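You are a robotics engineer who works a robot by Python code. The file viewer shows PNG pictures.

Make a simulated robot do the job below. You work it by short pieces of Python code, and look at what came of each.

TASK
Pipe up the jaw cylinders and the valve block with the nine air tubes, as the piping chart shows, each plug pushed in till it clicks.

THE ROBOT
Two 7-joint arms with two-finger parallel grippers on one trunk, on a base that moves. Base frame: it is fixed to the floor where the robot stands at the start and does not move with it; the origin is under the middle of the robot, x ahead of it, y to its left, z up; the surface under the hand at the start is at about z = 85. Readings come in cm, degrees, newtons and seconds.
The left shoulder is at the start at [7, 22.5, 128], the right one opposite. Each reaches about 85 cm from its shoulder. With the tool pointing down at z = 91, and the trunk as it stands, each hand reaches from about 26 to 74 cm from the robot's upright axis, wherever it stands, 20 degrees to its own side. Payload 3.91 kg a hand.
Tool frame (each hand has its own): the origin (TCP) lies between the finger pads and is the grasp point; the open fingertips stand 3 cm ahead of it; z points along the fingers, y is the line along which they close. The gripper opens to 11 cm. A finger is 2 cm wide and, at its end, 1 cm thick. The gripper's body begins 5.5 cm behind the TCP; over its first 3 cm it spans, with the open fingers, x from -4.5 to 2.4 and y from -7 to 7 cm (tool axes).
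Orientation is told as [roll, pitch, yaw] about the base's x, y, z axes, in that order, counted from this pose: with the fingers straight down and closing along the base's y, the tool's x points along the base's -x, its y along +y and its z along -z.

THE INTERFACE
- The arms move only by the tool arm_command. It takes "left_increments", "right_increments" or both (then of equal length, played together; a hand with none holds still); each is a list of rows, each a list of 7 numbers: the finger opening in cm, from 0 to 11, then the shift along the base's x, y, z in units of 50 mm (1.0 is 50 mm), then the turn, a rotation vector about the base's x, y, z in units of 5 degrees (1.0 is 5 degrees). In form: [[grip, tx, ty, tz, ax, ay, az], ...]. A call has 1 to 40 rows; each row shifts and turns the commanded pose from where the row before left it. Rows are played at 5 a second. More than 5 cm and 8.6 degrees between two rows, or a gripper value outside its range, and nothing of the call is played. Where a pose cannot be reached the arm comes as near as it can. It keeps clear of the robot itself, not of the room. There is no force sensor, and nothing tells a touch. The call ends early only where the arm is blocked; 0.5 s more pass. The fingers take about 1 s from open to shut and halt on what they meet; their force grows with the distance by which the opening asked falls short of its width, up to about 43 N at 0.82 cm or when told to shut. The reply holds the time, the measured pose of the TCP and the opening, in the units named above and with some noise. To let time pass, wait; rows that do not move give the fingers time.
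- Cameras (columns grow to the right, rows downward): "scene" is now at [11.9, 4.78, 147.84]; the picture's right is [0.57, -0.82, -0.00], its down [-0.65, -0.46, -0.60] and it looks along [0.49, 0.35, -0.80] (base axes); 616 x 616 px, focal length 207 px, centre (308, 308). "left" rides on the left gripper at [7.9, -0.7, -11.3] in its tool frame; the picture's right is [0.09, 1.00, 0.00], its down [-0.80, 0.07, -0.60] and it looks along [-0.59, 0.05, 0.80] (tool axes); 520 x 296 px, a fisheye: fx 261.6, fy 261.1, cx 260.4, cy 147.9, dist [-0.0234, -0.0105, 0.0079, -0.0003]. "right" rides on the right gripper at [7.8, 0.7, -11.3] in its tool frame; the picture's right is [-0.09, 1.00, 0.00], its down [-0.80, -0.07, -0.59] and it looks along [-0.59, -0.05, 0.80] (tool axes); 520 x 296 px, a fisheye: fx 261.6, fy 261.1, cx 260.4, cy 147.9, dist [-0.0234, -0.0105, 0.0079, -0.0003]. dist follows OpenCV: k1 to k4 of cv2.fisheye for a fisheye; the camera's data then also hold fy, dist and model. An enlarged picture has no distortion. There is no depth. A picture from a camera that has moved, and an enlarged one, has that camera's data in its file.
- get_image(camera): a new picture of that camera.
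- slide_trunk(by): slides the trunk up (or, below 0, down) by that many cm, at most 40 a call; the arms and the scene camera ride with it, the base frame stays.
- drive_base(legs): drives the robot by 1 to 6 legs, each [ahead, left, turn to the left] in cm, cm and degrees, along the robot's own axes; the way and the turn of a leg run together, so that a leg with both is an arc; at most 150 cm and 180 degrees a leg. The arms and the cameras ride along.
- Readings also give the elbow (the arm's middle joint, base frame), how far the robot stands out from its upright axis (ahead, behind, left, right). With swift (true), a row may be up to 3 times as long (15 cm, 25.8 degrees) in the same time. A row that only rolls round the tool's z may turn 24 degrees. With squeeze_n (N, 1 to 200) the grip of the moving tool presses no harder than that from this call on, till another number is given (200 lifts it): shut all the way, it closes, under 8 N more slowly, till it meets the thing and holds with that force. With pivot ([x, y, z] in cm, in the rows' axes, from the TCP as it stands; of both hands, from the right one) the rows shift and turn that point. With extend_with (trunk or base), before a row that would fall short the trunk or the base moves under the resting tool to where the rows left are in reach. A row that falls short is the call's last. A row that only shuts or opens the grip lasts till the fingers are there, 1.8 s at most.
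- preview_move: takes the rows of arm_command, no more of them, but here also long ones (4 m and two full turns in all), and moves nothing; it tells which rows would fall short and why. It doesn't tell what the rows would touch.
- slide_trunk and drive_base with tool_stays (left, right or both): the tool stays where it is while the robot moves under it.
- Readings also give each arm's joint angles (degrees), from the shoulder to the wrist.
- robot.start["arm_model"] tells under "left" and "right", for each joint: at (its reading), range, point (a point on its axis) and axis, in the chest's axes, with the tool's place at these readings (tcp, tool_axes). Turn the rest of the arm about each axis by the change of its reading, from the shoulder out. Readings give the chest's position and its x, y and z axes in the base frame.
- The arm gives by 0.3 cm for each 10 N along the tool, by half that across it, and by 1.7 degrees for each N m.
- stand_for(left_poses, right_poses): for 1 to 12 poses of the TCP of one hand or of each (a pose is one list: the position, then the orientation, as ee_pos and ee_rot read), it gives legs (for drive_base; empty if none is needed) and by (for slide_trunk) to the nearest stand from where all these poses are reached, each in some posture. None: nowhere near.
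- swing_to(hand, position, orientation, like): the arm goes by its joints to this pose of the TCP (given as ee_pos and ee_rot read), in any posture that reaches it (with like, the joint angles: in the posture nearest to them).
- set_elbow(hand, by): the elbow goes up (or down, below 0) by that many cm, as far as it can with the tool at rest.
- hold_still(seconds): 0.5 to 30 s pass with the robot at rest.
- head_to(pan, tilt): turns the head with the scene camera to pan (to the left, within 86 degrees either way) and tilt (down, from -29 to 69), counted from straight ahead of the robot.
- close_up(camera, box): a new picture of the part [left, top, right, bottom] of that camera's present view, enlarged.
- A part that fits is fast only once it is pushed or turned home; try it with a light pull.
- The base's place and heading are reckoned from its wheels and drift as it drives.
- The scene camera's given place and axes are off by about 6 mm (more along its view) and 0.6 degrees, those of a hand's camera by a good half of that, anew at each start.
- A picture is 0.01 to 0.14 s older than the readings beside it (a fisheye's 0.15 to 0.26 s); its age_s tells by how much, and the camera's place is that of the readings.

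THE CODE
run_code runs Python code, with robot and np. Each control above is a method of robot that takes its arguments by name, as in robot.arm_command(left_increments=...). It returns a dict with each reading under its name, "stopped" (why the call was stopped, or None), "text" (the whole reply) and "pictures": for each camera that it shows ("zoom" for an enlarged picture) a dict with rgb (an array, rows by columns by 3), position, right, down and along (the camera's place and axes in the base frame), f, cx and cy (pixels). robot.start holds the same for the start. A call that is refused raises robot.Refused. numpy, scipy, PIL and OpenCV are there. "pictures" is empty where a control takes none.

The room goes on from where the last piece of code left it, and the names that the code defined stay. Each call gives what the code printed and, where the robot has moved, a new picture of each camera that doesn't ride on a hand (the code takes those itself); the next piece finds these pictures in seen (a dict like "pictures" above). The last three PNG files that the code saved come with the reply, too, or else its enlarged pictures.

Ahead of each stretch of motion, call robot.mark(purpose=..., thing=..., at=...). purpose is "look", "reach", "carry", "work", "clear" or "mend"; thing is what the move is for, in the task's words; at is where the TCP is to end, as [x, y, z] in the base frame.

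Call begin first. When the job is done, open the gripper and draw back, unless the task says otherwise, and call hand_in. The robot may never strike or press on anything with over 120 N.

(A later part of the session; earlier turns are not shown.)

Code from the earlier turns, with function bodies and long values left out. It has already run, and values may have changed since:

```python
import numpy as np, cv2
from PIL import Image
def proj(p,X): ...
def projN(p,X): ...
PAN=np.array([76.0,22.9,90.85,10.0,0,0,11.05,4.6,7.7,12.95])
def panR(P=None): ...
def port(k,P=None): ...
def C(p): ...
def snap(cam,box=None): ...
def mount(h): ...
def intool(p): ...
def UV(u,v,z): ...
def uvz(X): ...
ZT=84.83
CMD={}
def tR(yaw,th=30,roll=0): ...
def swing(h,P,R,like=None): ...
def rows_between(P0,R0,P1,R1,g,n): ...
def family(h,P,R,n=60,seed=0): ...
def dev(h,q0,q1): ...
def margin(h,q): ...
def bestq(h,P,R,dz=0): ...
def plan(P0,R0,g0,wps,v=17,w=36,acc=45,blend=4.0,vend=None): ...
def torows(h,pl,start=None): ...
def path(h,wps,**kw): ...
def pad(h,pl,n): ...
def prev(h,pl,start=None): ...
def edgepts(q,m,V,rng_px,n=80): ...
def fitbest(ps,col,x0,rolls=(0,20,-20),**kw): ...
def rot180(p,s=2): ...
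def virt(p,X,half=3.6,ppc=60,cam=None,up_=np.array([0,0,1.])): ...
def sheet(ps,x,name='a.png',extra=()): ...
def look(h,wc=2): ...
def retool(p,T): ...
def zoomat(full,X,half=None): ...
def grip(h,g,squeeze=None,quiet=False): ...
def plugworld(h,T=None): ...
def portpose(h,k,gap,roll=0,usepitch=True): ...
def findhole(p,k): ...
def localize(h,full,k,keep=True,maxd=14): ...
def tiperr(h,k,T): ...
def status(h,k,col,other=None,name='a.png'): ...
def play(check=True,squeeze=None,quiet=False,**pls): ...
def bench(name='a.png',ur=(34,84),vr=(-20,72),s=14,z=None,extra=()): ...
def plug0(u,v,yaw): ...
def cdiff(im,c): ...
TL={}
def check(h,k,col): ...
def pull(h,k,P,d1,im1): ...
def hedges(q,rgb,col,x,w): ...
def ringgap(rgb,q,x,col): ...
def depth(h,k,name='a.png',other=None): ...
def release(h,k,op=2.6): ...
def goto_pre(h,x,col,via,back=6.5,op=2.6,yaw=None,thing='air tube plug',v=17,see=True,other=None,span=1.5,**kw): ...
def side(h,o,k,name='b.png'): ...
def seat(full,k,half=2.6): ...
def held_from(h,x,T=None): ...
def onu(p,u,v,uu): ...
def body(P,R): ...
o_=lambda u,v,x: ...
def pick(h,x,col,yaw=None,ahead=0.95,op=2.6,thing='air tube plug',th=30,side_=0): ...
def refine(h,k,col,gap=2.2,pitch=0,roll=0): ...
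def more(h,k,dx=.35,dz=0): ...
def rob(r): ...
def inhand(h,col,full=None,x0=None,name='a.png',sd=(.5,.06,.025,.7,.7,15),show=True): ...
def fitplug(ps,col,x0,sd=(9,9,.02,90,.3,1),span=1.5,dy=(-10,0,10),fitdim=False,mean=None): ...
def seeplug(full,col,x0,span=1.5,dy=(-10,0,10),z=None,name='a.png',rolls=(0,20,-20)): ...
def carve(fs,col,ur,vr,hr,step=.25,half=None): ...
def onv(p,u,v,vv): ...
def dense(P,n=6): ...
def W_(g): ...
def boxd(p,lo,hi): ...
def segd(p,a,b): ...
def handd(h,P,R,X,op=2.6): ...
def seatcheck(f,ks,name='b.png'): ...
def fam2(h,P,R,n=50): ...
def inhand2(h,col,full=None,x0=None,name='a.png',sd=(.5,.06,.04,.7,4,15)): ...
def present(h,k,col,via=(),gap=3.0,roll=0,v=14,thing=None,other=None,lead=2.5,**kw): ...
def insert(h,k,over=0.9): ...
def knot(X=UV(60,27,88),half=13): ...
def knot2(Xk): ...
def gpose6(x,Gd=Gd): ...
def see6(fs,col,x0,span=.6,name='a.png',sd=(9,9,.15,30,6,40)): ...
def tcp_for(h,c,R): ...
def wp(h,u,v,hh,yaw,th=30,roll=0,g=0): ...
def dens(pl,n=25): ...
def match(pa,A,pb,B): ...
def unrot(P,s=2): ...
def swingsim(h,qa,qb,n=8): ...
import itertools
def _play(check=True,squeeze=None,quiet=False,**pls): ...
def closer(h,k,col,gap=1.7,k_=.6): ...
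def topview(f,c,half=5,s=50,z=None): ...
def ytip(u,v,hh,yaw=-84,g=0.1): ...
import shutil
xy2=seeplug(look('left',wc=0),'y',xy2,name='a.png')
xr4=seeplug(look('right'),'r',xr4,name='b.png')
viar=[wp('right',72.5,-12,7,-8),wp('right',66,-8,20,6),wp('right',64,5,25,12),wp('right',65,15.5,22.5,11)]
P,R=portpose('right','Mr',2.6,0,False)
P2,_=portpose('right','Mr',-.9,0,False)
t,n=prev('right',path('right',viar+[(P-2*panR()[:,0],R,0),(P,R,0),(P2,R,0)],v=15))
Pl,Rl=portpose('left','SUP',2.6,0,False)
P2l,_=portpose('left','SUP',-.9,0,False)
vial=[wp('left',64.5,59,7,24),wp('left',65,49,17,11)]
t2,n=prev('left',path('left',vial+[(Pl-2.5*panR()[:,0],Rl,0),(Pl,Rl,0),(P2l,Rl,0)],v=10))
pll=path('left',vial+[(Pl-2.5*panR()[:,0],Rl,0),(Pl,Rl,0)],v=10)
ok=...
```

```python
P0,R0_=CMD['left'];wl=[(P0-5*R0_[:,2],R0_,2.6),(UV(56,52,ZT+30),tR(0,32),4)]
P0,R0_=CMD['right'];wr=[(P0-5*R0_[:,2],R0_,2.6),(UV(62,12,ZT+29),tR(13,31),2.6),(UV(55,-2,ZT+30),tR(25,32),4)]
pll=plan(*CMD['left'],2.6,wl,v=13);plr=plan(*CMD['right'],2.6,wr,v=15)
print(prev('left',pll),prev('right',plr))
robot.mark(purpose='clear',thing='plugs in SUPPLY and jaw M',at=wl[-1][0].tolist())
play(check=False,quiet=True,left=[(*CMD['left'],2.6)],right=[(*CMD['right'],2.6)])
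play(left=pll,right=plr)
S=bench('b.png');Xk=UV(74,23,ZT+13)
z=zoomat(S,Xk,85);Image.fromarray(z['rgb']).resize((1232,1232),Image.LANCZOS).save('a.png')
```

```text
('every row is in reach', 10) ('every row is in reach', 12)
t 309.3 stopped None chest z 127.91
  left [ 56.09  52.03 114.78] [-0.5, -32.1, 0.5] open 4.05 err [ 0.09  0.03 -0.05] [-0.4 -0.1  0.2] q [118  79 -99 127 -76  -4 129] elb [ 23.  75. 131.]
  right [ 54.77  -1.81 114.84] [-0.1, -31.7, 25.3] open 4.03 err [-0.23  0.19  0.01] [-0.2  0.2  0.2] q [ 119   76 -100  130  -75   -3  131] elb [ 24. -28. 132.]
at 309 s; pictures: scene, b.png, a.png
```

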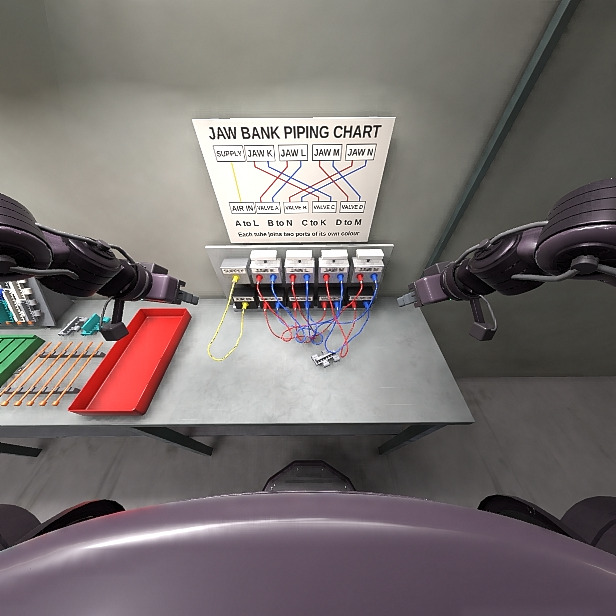

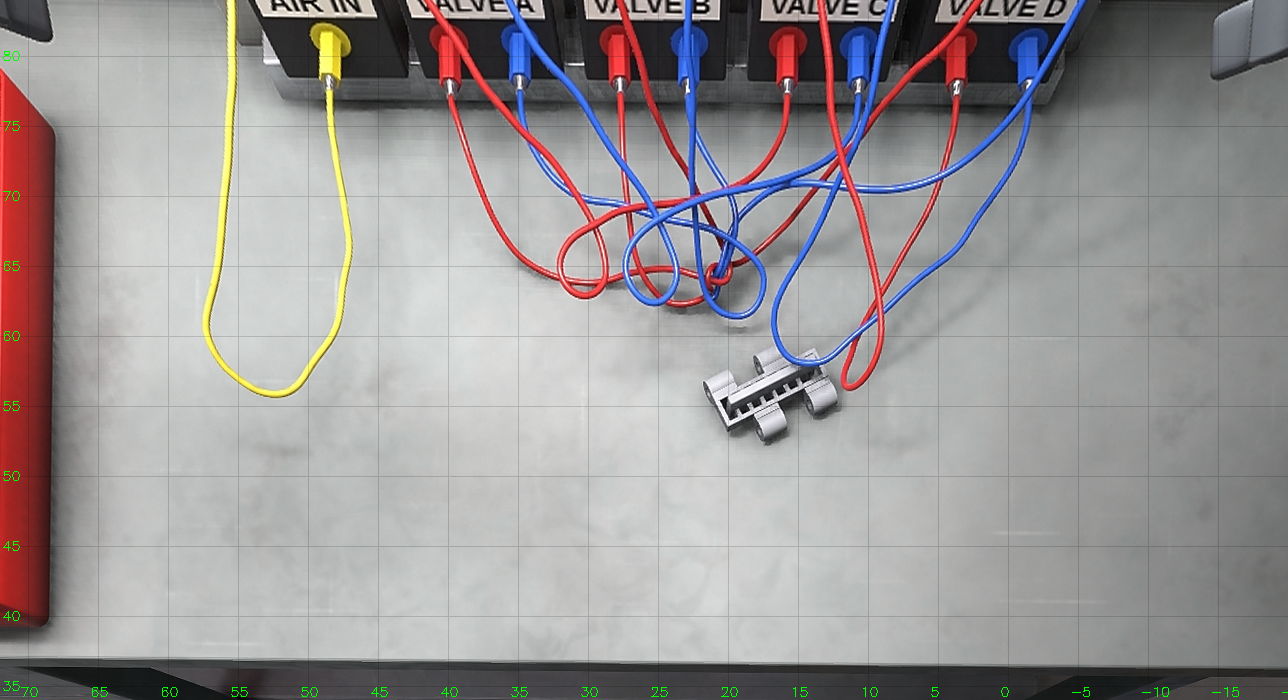

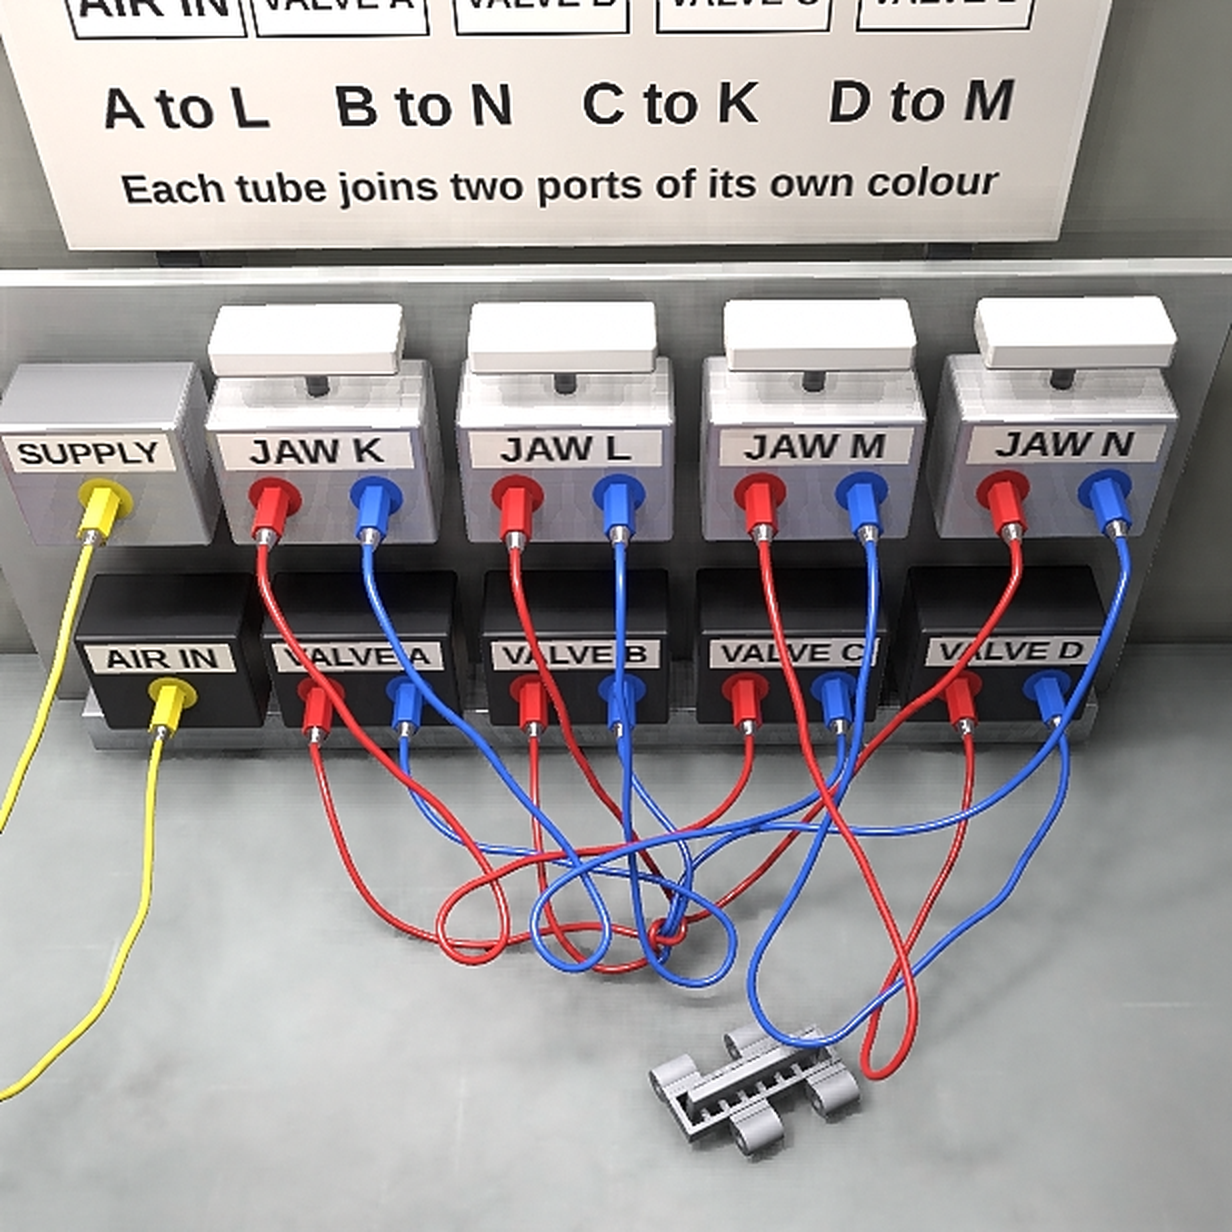

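```python
Lf=look('left',wc=0);Rf=look('right',wc=0)
keys=[['SUP','Kr','Kb','Lr','Lb','Mr','Mb','Nr','Nb'],['AIR','Ar','Ab','Br','Bb','Cr','Cb','Dr','Db']]
def tile(f,k,s=60):
    X=port(k)-1.2*panR()[:,0];uv=proj(C(f),X)
    v_=virt(zoomat(f,X,44 if f['cam']!='scene' else 40),X,2.6,s);im=cv2.convertScaleAbs(v_['rgb'],alpha=1.25)
    cv2.putText(im,k+' '+f['cam'][0],(4,18),0,.6,(0,255,0),2);return im
for f in (Lf,Rf):print({k:proj(C(f),port(k)).round(0).tolist() for k in sum(keys,[])})
rows=[np.hstack([tile(Lf,k) for k in ks[:5]]) for ks in keys]+[np.hstack([tile(Rf,k) for k in ks[4:]]) for ks in keys]
Image.fromarray(np.vstack(rows)).save('a.png')
S=snap('scene')
rows=[np.hstack([tile(S,k,34) for k in ks]) for ks in keys]
Image.fromarray(np.vstack(rows)).save('b.png')
```

```text
{'SUP': [237.0, 126.0], 'Kr': [186.0, 126.0], 'Kb': [159.0, 126.0], 'Lr': [127.0, 127.0], 'Lb': [106.0, 128.0], 'Mr': [82.0, 128.0], 'Mb': [68.0, 129.0], 'Nr': [50.0, 130.0], 'Nb': [40.0, 130.0], 'AIR': [245.0, 57.0], 'Ar': [201.0, 59.0], 'Ab': [177.0, 61.0], 'Br': [147.0, 65.0], 'Bb': [127.0, 67.0], 'Cr': [103.0, 71.0], 'Cb': [88.0, 74.0], 'Dr': [70.0, 78.0], 'Db': [59.0, 80.0]}
{'SUP': [452.0, 143.0], 'Kr': [433.0, 141.0], 'Kb': [418.0, 140.0], 'Lr': [396.0, 138.0], 'Lb': [376.0, 137.0], 'Mr': [345.0, 135.0], 'Mb': [320.0, 133.0], 'Nr': [280.0, 131.0], 'Nb': [249.0, 129.0], 'AIR': [436.0, 94.0], 'Ar': [415.0, 88.0], 'Ab': [401.0, 85.0], 'Br': [379.0, 80.0], 'Bb': [360.0, 76.0], 'Cr': [332.0, 71.0], 'Cb': [309.0, 68.0], 'Dr': [274.0, 63.0], 'Db': [247.0, 61.0]}
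at 309 s; pictures: a.png, b.png
```

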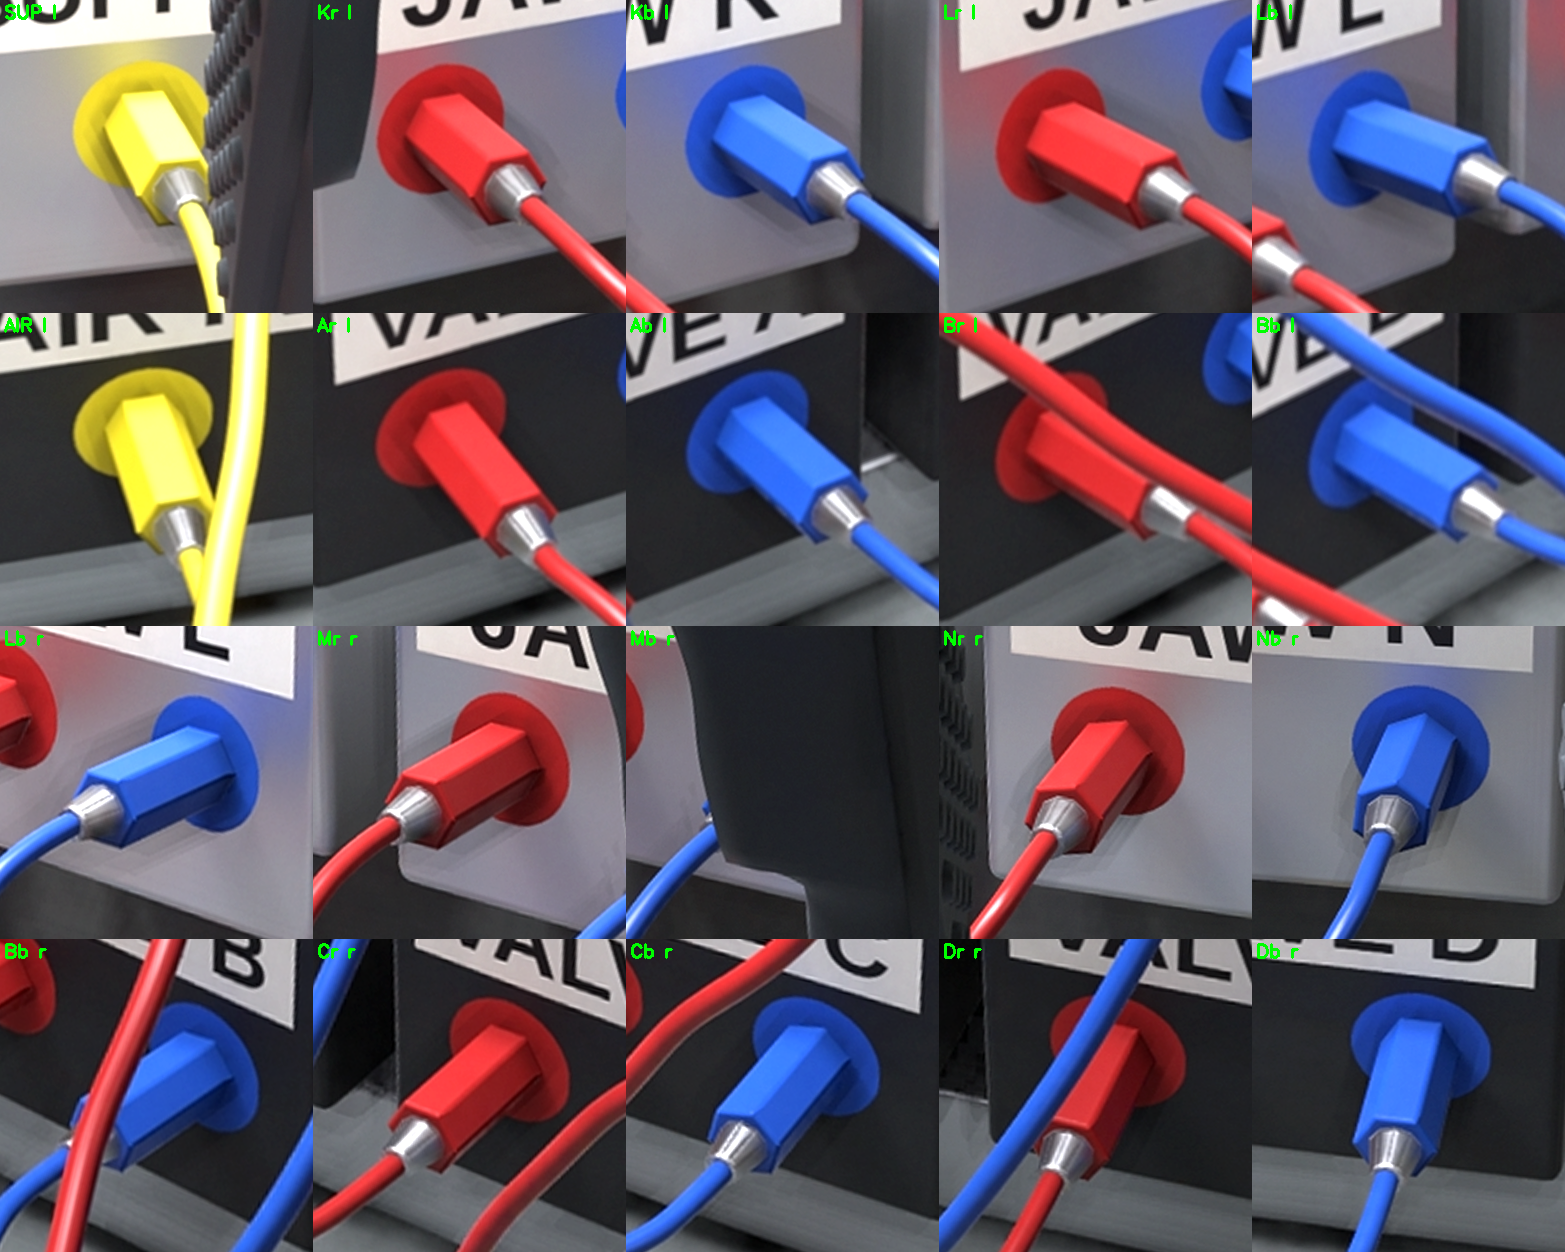

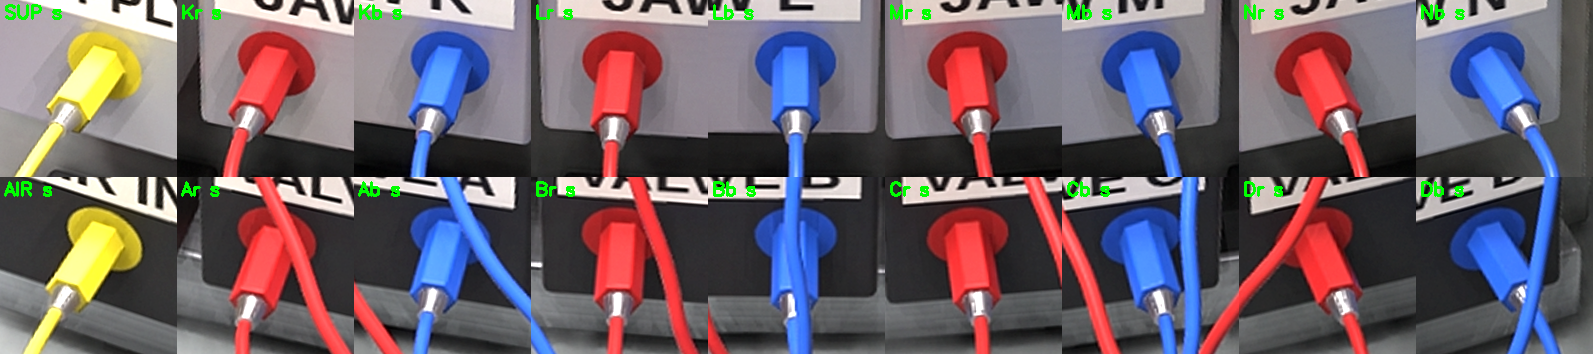

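```python
def big(f,k,s=110):
    X=port(k)-1.2*panR()[:,0];d=np.linalg.norm(X-f['position'])
    v_=virt(zoomat(f,X,44 if f['cam']!='scene' else 30),X,2.3,s);return v_
ks=['Kb','Lr','Lb']
rows=[]
for f in (Lf,Rf,S):
    ims=[]
    for k in ks:
        v_=big(f,k);im=cv2.convertScaleAbs(v_['rgb'],alpha=1.2);cv2.putText(im,k+' '+f['cam'],(4,18),0,.6,(0,255,0),2);ims.append(im)
    rows.append(np.hstack(ims))
Image.fromarray(np.vstack(rows)).save('a.png')
```

```text
at 309 s; pictures: a.png
```

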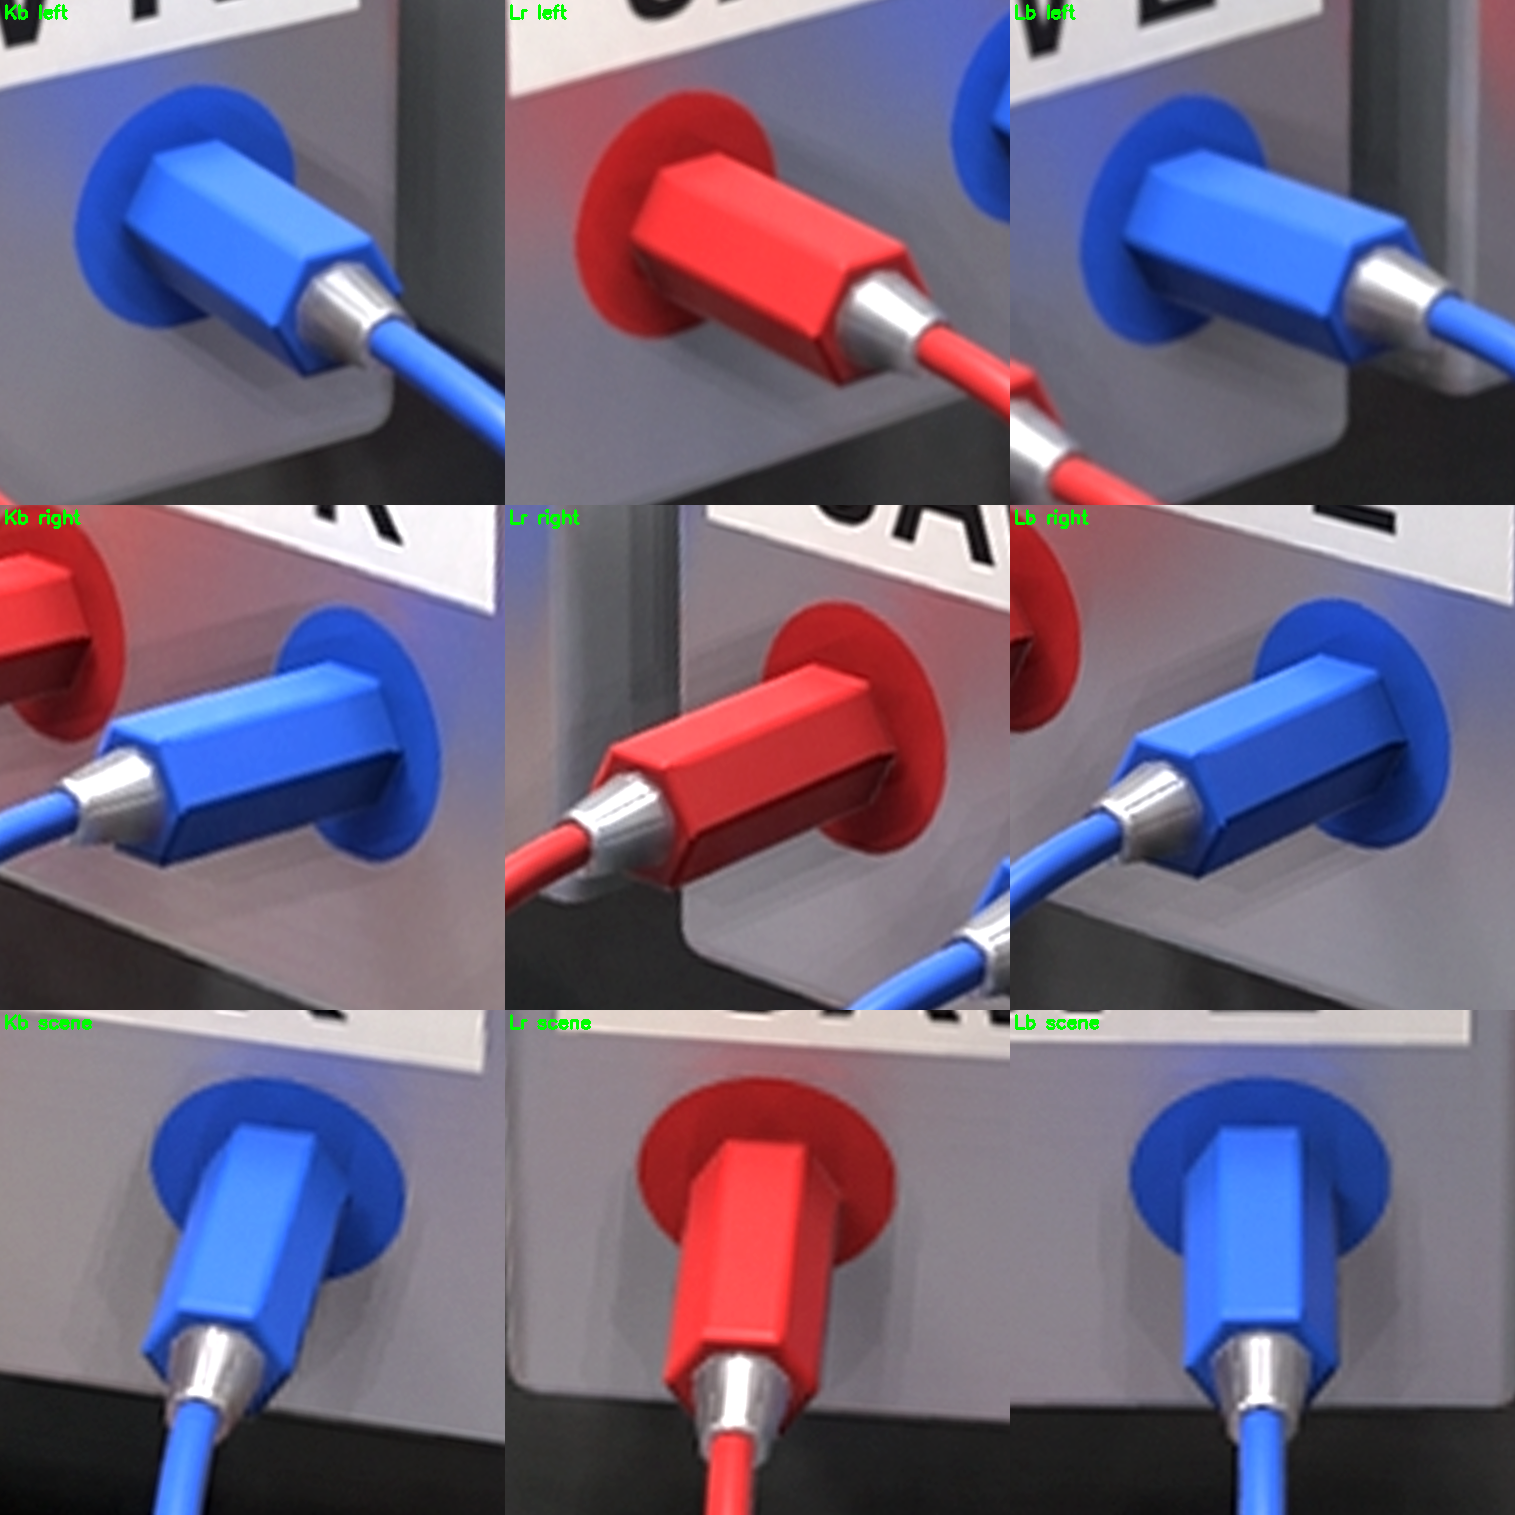

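```python
Rp=panR()
def circ(c,r,n=48):
    a=np.linspace(0,2*np.pi,n,endpoint=False);return c+r*(np.cos(a)[:,None]*Rp[:,1]+np.sin(a)[:,None]*Rp[:,2])
def ov(f,k,s=78):
    v_=big(f,k,s);im=cv2.convertScaleAbs(v_['rgb'],alpha=1.2)
    for c,r in ((port(k),1.2),(port(k)-3.35*Rp[:,0],.33)):
        uv=projN(v_,circ(c,r));cv2.polylines(im,[(uv*16).astype(np.int32)],True,(0,255,0),1,cv2.LINE_AA,4)
    cv2.putText(im,k,(4,18),0,.6,(0,255,0),2);return im
def sheet9(f,ks):
    t=[ov(f,k) for k in ks];return np.vstack([np.hstack(t[i:i+4]) for i in range(0,len(t),4)])
Image.fromarray(sheet9(S,['Lr','Lb','Mr','Mb','Nr','Nb','Kr','SUP','AIR','Ar','Ab','Br','Cr','Cb','Dr','Db'])).save('a.png')
Image.fromarray(np.vstack([sheet9(Lf,['AIR','Ar','Ab','Br','Bb','Cr','Kr','Lr']),sheet9(Rf,['Ar','Ab','Br','Cr','Dr','Db','Nr','Nb'])])).save('b.png')
```

```text
at 309 s; pictures: a.png, b.png
```

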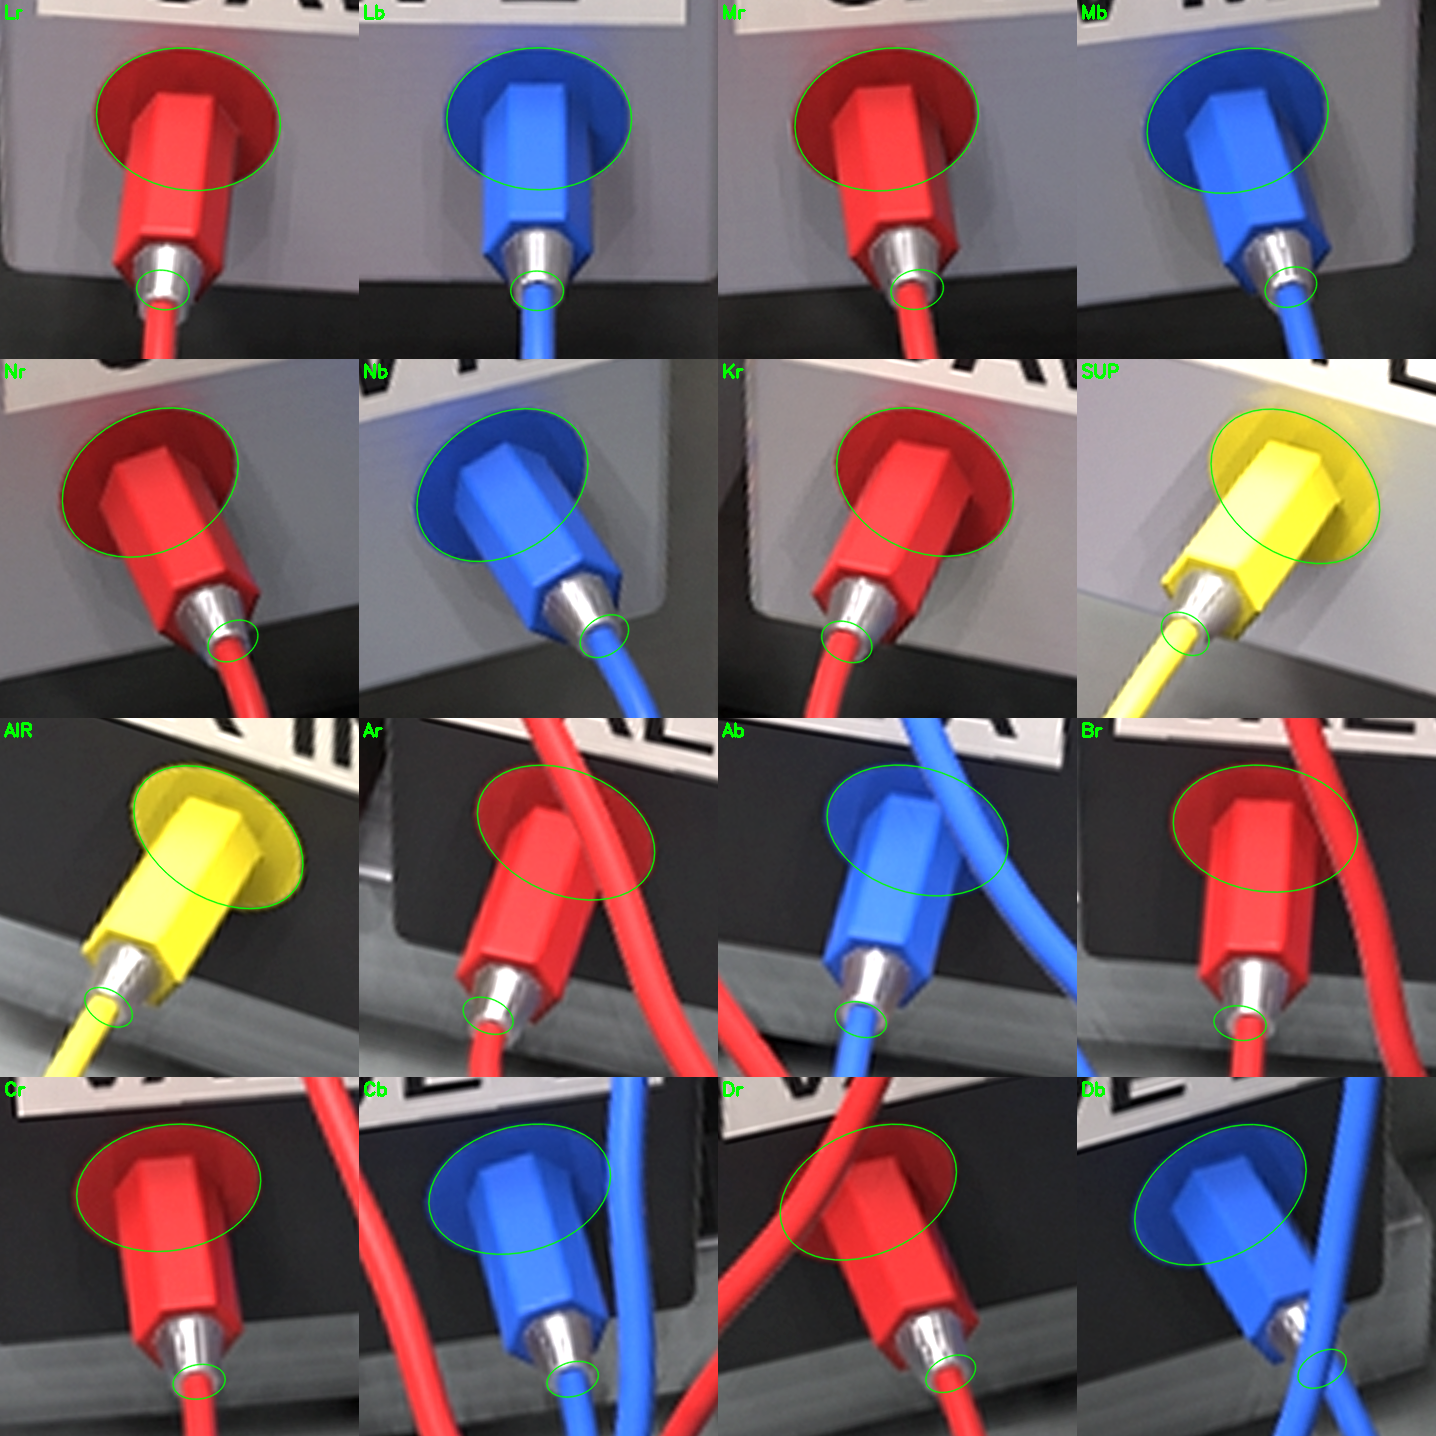

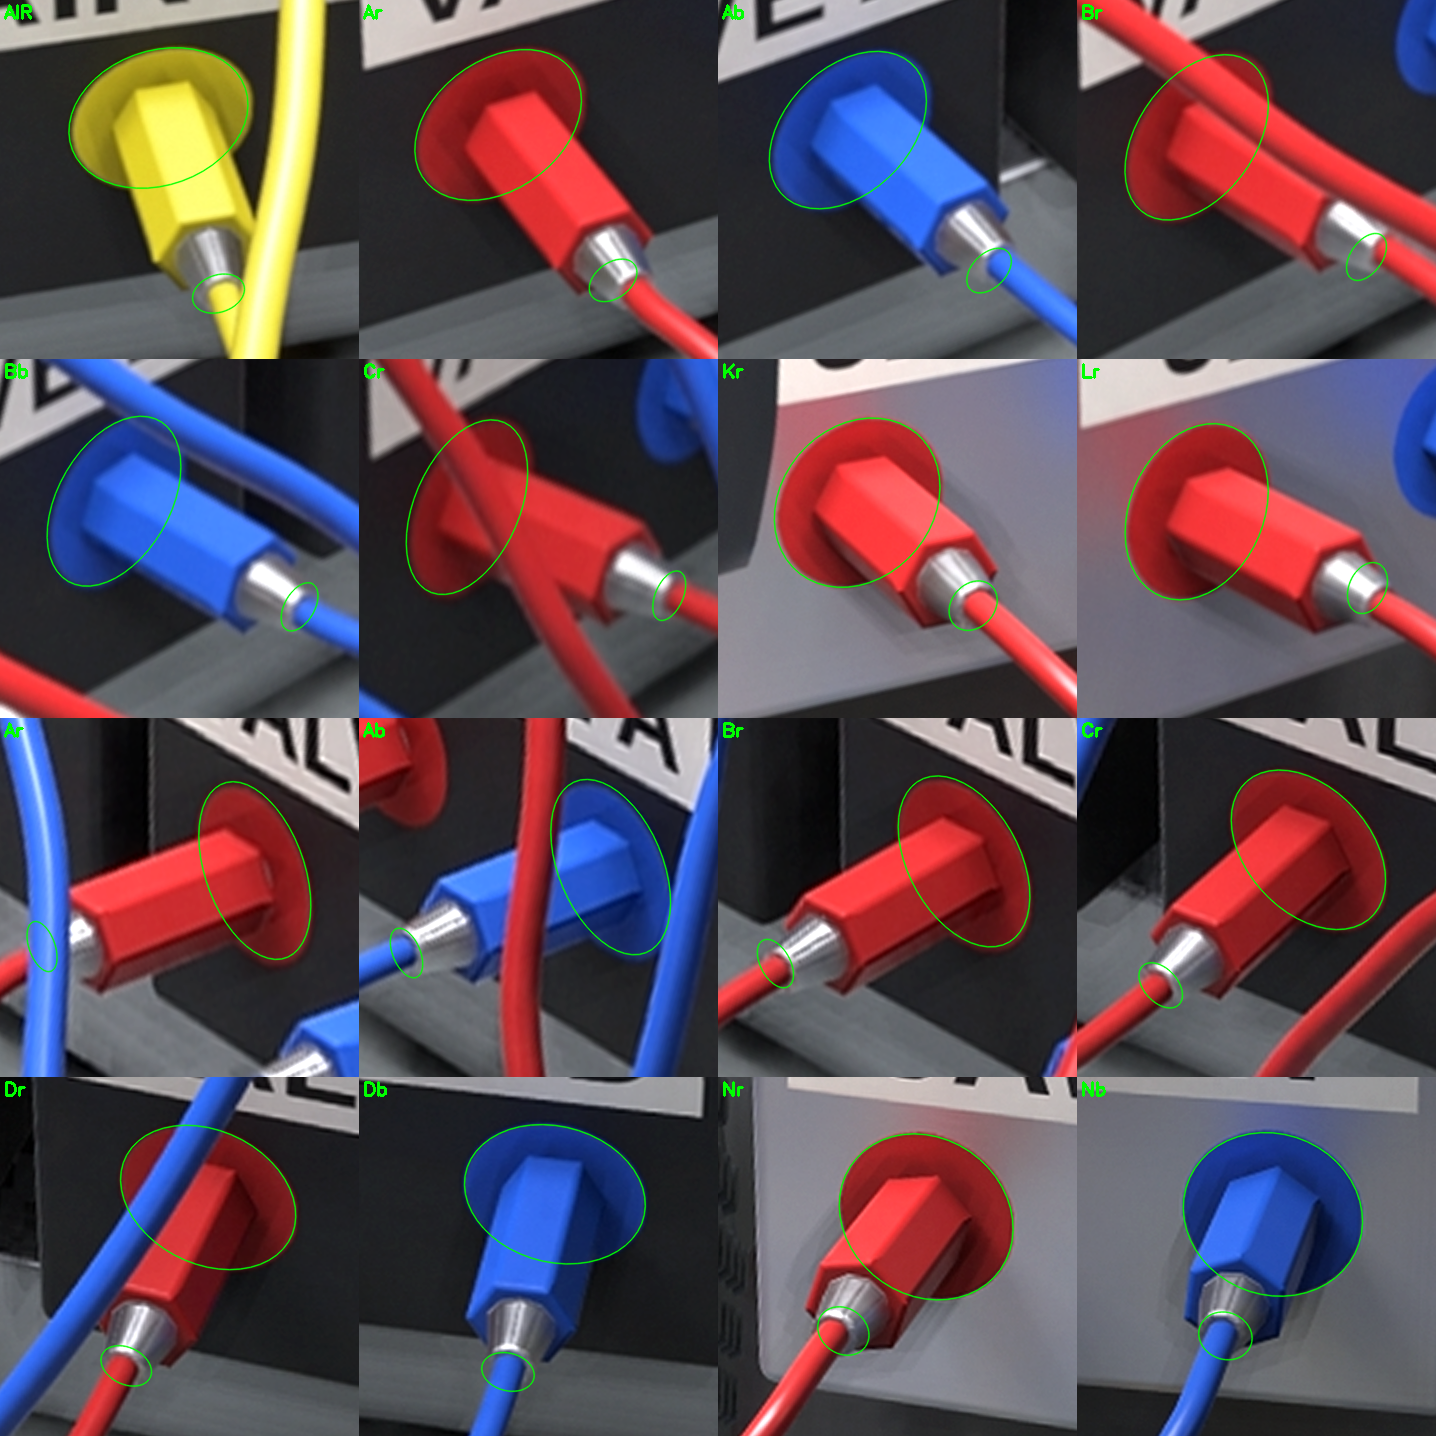

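```python
Xk=UV(64,41,ZT+11)
S=snap('scene');Lf=look('left',wc=0)
va=virt(zoomat(S,Xk,70),Xk,16,24);vb=virt(Lf,Xk,16,24)
zb=zoomat(Lf,Xk,140);vb=virt(zb,Xk,16,24)
Image.fromarray(np.hstack([va['rgb'],vb['rgb']])).save('a.png')
```

```text
at 309 s; pictures: a.png
```

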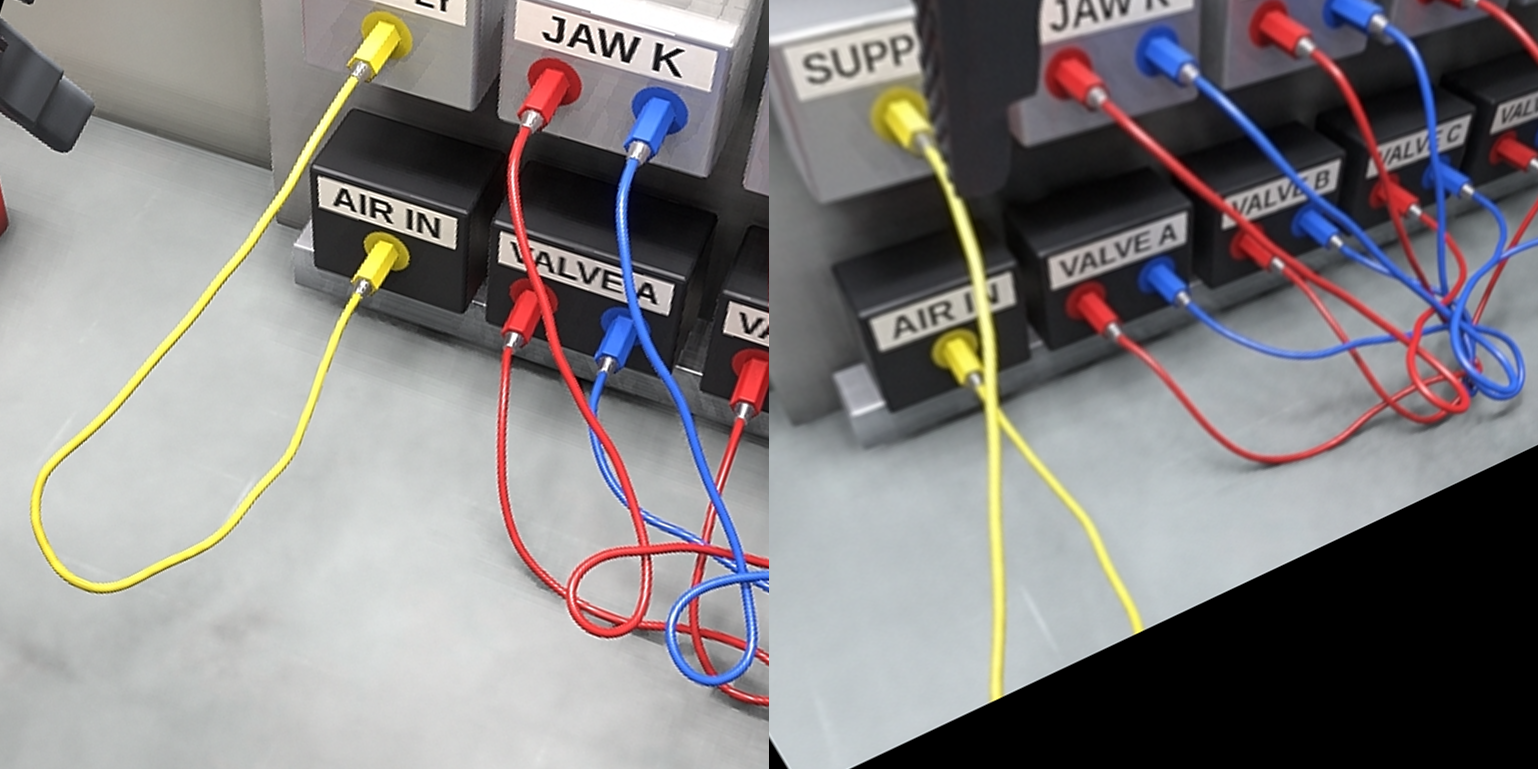

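```python
sh=lambda L:[(u-769,v) for u,v in L]
print('SUP leg');T1=match(vb,sh([(935,155),(960,210),(980,280),(990,360),(994,450),(997,570),(997,690)]),va,[(355,80),(320,130),(275,205),(215,285),(160,355),(100,425),(48,468),(36,510),(50,555),(100,590)])
print('AIR leg');T2=match(vb,sh([(985,395),(1025,450),(1085,520),(1138,625)]),va,[(360,295),(335,335),(315,400),(290,455),(220,537),(165,565),(120,586)])
print('Kr leg');T3=match(vb,sh([(1110,108),(1160,150),(1220,205),(1280,255),(1340,300),(1400,338),(1450,375),(1467,400)]),va,[(528,128),(514,175),(528,250),(555,340),(590,420),(625,480),(645,545),(645,600),(625,633)])
print('Kb leg');T4=match(vb,sh([(1200,85),(1250,130),(1300,185),(1360,235),(1430,300)]),va,[(635,162),(622,210),(632,300),(660,370),(695,450),(725,520),(750,590)])
print('Ar leg');T5=match(vb,sh([(1120,340),(1165,380),(1215,435),(1270,460),(1330,445)]),va,[(510,348),(503,420),(503,500),(525,555),(565,595),(620,620)])
print('Ab leg');T6=match(vb,sh([(1190,305),(1240,340),(1300,355),(1380,340)]),va,[(605,372),(594,420),(605,475),(640,515),(700,545)])
```

```text
SUP leg
   [71.7 46.  19.3] 0.0 4 226
   [68.8 46.3 18.6] 0.01 29 226
   [66.4 46.7 17.2] 0.03 48 226
   [64.  47.6 15.7] 0.0 67 226
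   [61.8 48.7 13.8] 0.02 87 226
   [58.8 50.2 11.6] 0.0 114 226
   [55.7 51.8 10.1] 0.02 144 226
AIR leg
   [71.7 46.   6.2] 0.01 7 151
   [67.9 45.7  5.8] 0.03 38 151
   [63.  45.1  5.5] 0.01 74 151
   [57.3 45.8  5.9] 0.0 101 151
Kr leg
   [72.  38.3 19.1] 0.01 5 201
   [69.3 37.4 18.2] 0.02 34 201
   [67.2 35.8 16.2] 0.02 59 201
   [65.4 33.7 13.9] 0.02 84 201
   [63.9 31.1 11.3] 0.0 115 201
   [61.8 28.8  9.6] 0.0 148 201
   [59.2 28.   8.9] 0.0 180 201
   [57.9 28.2  8.6] 0.08 200 201
Kb leg
   [72.  33.7 18.9] 0.0 4 151
   [69.2 33.  17.9] 0.02 33 151
   [67.2 31.4 15.7] 0.0 58 151
   [65.4 29.  13.2] 0.01 89 151
   [63.2 25.5  9.5] 0.0 133 151
Ar leg
   [72.  38.2  6. ] 0.02 2 126
   [68.9 37.2  5.1] 0.02 25 126
   [66.1 35.9  2.7] 0.01 53 126
   [64.7 33.   0.3] 0.01 91 126
   [62.  31.7  3.5] 0.07 100 126
Ab leg
   [72.2 33.6  6.3] 0.02 3 101
   [68.7 32.7  5.9] 0.01 35 101
   [66.3 30.5  5.7] 0.01 66 101
   [64.5 26.9  6.6] 0.13 100 101
at 309 s; pictures: none, as the robot has not moved
```

```python
def d3(T,n=5):return np.vstack([np.linspace(a,b,n,endpoint=False) for a,b in zip(T,T[1:])]+[T[-1:]])
T1b=np.vstack([T1,[UV(52.5,52,ZT+8.5),UV(50.5,49.5,ZT+7),UV(52.5,47,ZT+6.3)]])
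tubes={'SUP':d3(T1b),'AIR':d3(T2),'Kr':d3(T3),'Kb':d3(T4),'Ab':d3(T6)}
plugs=np.vstack([[port(k)-a*Rp[:,0] for a in (0,1,2,2.6,3.2)] for k in ('SUP','AIR','Kr','Kb','Ab')])
def gposeport(k,th,roll,Gd,out=0.15):
    R=tR(PAN[3],th,roll);return port(k)-(1.3+out)*Rp[:,0]-R@Gd,R
def clr(P,R):
    o={n:min(handd('left',P,R,X).values())-.2 for n,X in tubes.items()};o['plugs']=min(handd('left',P,R,plugs).values())-.7
    return {k:round(v,1) for k,v in o.items()}
GdA=np.array([-.25,0,2.6])
for th in (40,45,50,55):
    for roll in (-10,-15,-20,-25):
        P,R=gposeport('Ar',th,roll,GdA);print(th,roll,clr(P,R),'cam',(uvz(P+R@mount('left')[0])-[0,0,ZT]).round(1))
```

```text
40 -10 {'SUP': 0.8, 'AIR': 3.7, 'Kr': -1.4, 'Kb': 1.8, 'Ab': 1.8, 'plugs': 1.0} cam [59.2 38.7 11.6]
40 -15 {'SUP': 1.1, 'AIR': 3.1, 'Kr': -1.0, 'Kb': 2.6, 'Ab': 1.9, 'plugs': 1.0} cam [59.2 39.2 11.6]
40 -20 {'SUP': 0.4, 'AIR': 2.5, 'Kr': -0.3, 'Kb': 3.4, 'Ab': 1.9, 'plugs': 0.9} cam [59.2 39.7 11.5]
40 -25 {'SUP': -0.5, 'AIR': 1.9, 'Kr': 0.4, 'Kb': 4.1, 'Ab': 2.0, 'plugs': 0.9} cam [59.2 40.2 11.4]
45 -10 {'SUP': 1.1, 'AIR': 3.1, 'Kr': -1.0, 'Kb': 2.1, 'Ab': 1.8, 'plugs': 1.0} cam [58.7 38.5 10.3]
45 -15 {'SUP': 1.2, 'AIR': 2.5, 'Kr': -0.6, 'Kb': 2.8, 'Ab': 1.9, 'plugs': 0.9} cam [58.7 38.9 10.3]
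45 -20 {'SUP': 1.0, 'AIR': 2.0, 'Kr': -0.1, 'Kb': 3.5, 'Ab': 1.9, 'plugs': 0.9} cam [58.7 39.2 10.2]
45 -25 {'SUP': 0.2, 'AIR': 1.4, 'Kr': 0.5, 'Kb': 4.2, 'Ab': 2.0, 'plugs': 0.9} cam [58.7 39.6 10.1]
50 -10 {'SUP': 1.5, 'AIR': 2.5, 'Kr': -0.7, 'Kb': 2.4, 'Ab': 1.8, 'plugs': 1.0} cam [58.4 38.3  8.9]
50 -15 {'SUP': 1.4, 'AIR': 2.0, 'Kr': -0.3, 'Kb': 3.0, 'Ab': 1.8, 'plugs': 0.9} cam [58.4 38.5  8.9]
50 -20 {'SUP': 1.7, 'AIR': 1.5, 'Kr': 0.1, 'Kb': 3.6, 'Ab': 1.9, 'plugs': 0.9} cam [58.4 38.8  8.9]
50 -25 {'SUP': 0.9, 'AIR': 1.0, 'Kr': 0.8, 'Kb': 4.2, 'Ab': 2.0, 'plugs': 0.9} cam [58.4 39.   8.9]
55 -10 {'SUP': 2.0, 'AIR': 2.0, 'Kr': -0.3, 'Kb': 2.7, 'Ab': 1.8, 'plugs': 1.0} cam [58.3 38.   7.6]
55 -15 {'SUP': 1.9, 'AIR': 1.5, 'Kr': 0.0, 'Kb': 3.3, 'Ab': 1.8, 'plugs': 0.9} cam [58.3 38.2  7.6]
55 -20 {'SUP': 2.1, 'AIR': 1.1, 'Kr': 0.4, 'Kb': 3.8, 'Ab': 1.9, 'plugs': 0.9} cam [58.3 38.3  7.6]
55 -25 {'SUP': 1.8, 'AIR': 0.9, 'Kr': 0.9, 'Kb': 4.4, 'Ab': 1.9, 'plugs': 0.8} cam [58.3 38.4  7.6]
at 309 s; pictures: none, as the robot has not moved
```

```python
PA,RA=gposeport('Ar',50,-22,GdA)
def wq(u,v,hh,R,g=2.6):return (UV(u,v,ZT+hh)-R@GdA,R,g)
best=[]
for v1,h1,v2,h2,u2 in itertools.product((40,42),(13,16),(38.6,39.5),(7.5,8.5),(66,68)):
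    wps=[wq(58,v1+1,h1+5,tR(6,45,-12)),wq(61,v1-1,h1-3,RA),wq(u2,v2,h2,RA),(PA-3*RA[:,2],RA,2.6)]
    pl=path('left',wps+[(PA,RA,2.6)],v=8)
    m=min(min(clr(P,R).values()) for P,R,g in pl[:-2]);best.append((m,(v1,h1,v2,h2,u2)))
best.sort(reverse=True);print(best[:5])
v1,h1,v2,h2,u2=best[0][1]
wpsA=[wq(58,v1+1,h1+5,tR(6,45,-12)),wq(61,v1-1,h1-3,RA),wq(u2,v2,h2,RA),(PA-3*RA[:,2],RA,2.6)]
pl=path('left',wpsA+[(PA,RA,2.6),(PA+Rp[:,0],RA,2.6)],v=12);print(prev('left',pl))
for P,R,g in pl[4:]:print((uvz(P+R@GdA)-[0,0,ZT]).round(1),clr(P,R))
fam2('left',PA,RA)
```

```text
[(-0.2, (42, 16, 39.5, 8.5, 66)), (-0.2, (42, 16, 39.5, 7.5, 68)), (-0.2, (42, 16, 38.6, 8.5, 68)), (-0.2, (42, 16, 38.6, 7.5, 68)), (-0.2, (42, 13, 38.6, 7.5, 66))]
('every row is in reach', 17)
[58.2 43.8 21.1] {'SUP': 6.9, 'AIR': 13.4, 'Kr': 11.2, 'Kb': 13.5, 'Ab': 20.0, 'plugs': 12.8}
[58.7 42.8 19.3] {'SUP': 5.6, 'AIR': 11.5, 'Kr': 9.7, 'Kb': 12.1, 'Ab': 17.9, 'plugs': 12.2}
[59.4 42.1 17.3] {'SUP': 4.5, 'AIR': 9.5, 'Kr': 8.1, 'Kb': 10.8, 'Ab': 15.9, 'plugs': 11.8}
[60.2 41.6 15.2] {'SUP': 4.1, 'AIR': 7.5, 'Kr': 6.8, 'Kb': 9.7, 'Ab': 13.8, 'plugs': 11.2}
[61.3 41.  13.4] {'SUP': 4.4, 'AIR': 5.8, 'Kr': 5.6, 'Kb': 8.7, 'Ab': 11.7, 'plugs': 10.7}
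[62.6 40.5 11.6] {'SUP': 4.0, 'AIR': 4.4, 'Kr': 4.6, 'Kb': 7.9, 'Ab': 9.6, 'plugs': 10.0}
[64.3 40.  10.1] {'SUP': 2.0, 'AIR': 3.6, 'Kr': 4.4, 'Kb': 7.6, 'Ab': 7.5, 'plugs': 8.1}
[66.2 39.6  8.9] {'SUP': 1.1, 'AIR': 3.5, 'Kr': 4.3, 'Kb': 7.5, 'Ab': 5.6, 'plugs': 6.4}
[68.3 39.4  8.3] {'SUP': 0.6, 'AIR': 3.2, 'Kr': 3.6, 'Kb': 6.4, 'Ab': 4.2, 'plugs': 4.8}
[70.6 39.2  8.1] {'SUP': -0.1, 'AIR': 3.1, 'Kr': 1.5, 'Kb': 4.9, 'Ab': 3.3, 'plugs': 3.2}
[72.7 38.9  7.3] {'SUP': 0.2, 'AIR': 2.3, 'Kr': 0.4, 'Kb': 3.9, 'Ab': 2.2, 'plugs': 1.7}
[74.3 38.4  6.2] {'SUP': 1.3, 'AIR': 1.3, 'Kr': 0.3, 'Kb': 3.9, 'Ab': 2.0, 'plugs': 0.9}
[75.3 38.3  6.1] {'SUP': 1.1, 'AIR': 1.3, 'Kr': 0.2, 'Kb': 3.8, 'Ab': 2.4, 'plugs': 0.9}
   [  9.  -5.   6.  92. -22. -49.  26.] elbow z 99
   [ 11.  12.  -8.  92. -24. -43.  49.] elbow z 100
   [ 11. -19.  16.  92. -17. -52.   5.] elbow z 100
   [ 20.  32. -31.  92. -22. -37.  75.] elbow z 104
   [ 48.  48. -73.  93. -14. -30. 105.] elbow z 114
   [ 59.  49. -86.  93. -11. -29. 113.] elbow z 117
   [  70.   48. -102.   93.   -8.  -28.  121.] elbow z 121
   [  81.   46. -116.   93.   -5.  -27.  129.] elbow z 124
   [  95.   38. -137.   93.    1.  -27.  143.] elbow z 129
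at 309 s; pictures: scene
```

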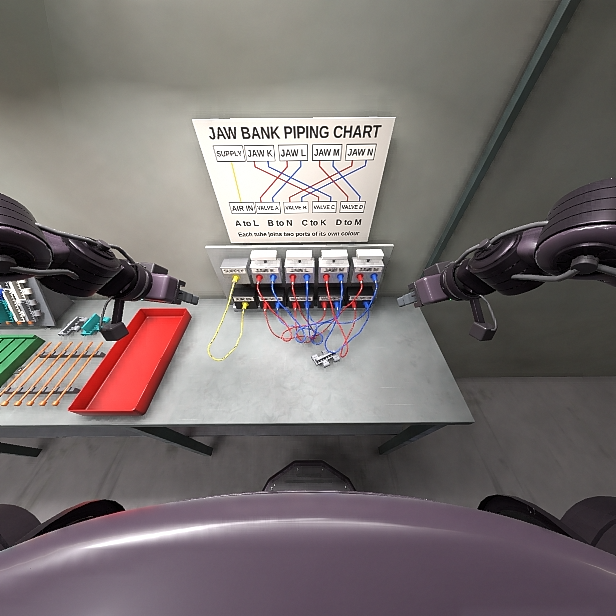

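```python
robot.mark(purpose='mend',thing='red plug standing out of valve A',at=PA.tolist())
play(left=path('left',wpsA,v=14,vend=(5,2)))
Lf=look('left',wc=.5);T,got=localize('left',Lf,'Ar',keep=False)
print('tool - aim',Rp.T@(T[0]-CMD['left'][0]))
X=port('Ar')-1.45*Rp[:,0]
f2=retool(dict(Lf),T);f2['tool']=T
v_=virt(zoomat(f2,X,60),X,3.2,92);im=v_['rgb'].copy()
for c,r in ((port('Ar'),1.2),(port('Ar')-3.35*Rp[:,0],.33)):
    cv2.polylines(im,[(projN(v_,circ(c,r))*16).astype(np.int32)],True,(0,255,0),1,cv2.LINE_AA,4)
Image.fromarray(np.hstack([cv2.resize(im,(592,592)),rot180(Lf)])).save('a.png')
```

```text
t 313.1 stopped None chest z 128.22
  left [70.1  39.83 94.14] [-32.6, -45.2, 34.0] open 2.66 err [0.25 0.16 0.02] [-0.3 -0.1  0.1] q [  82   51 -116  100   -5  -30  128] elb [ 36.  68. 125.]
ports ['AIR', 'Ab', 'Br'] shift [-0.06  0.02  0.02] [-0.02 -0.   -0.02] res 0.3
tool - aim [0.21 0.15 0.01]
at 313 s; pictures: scene, a.png
```

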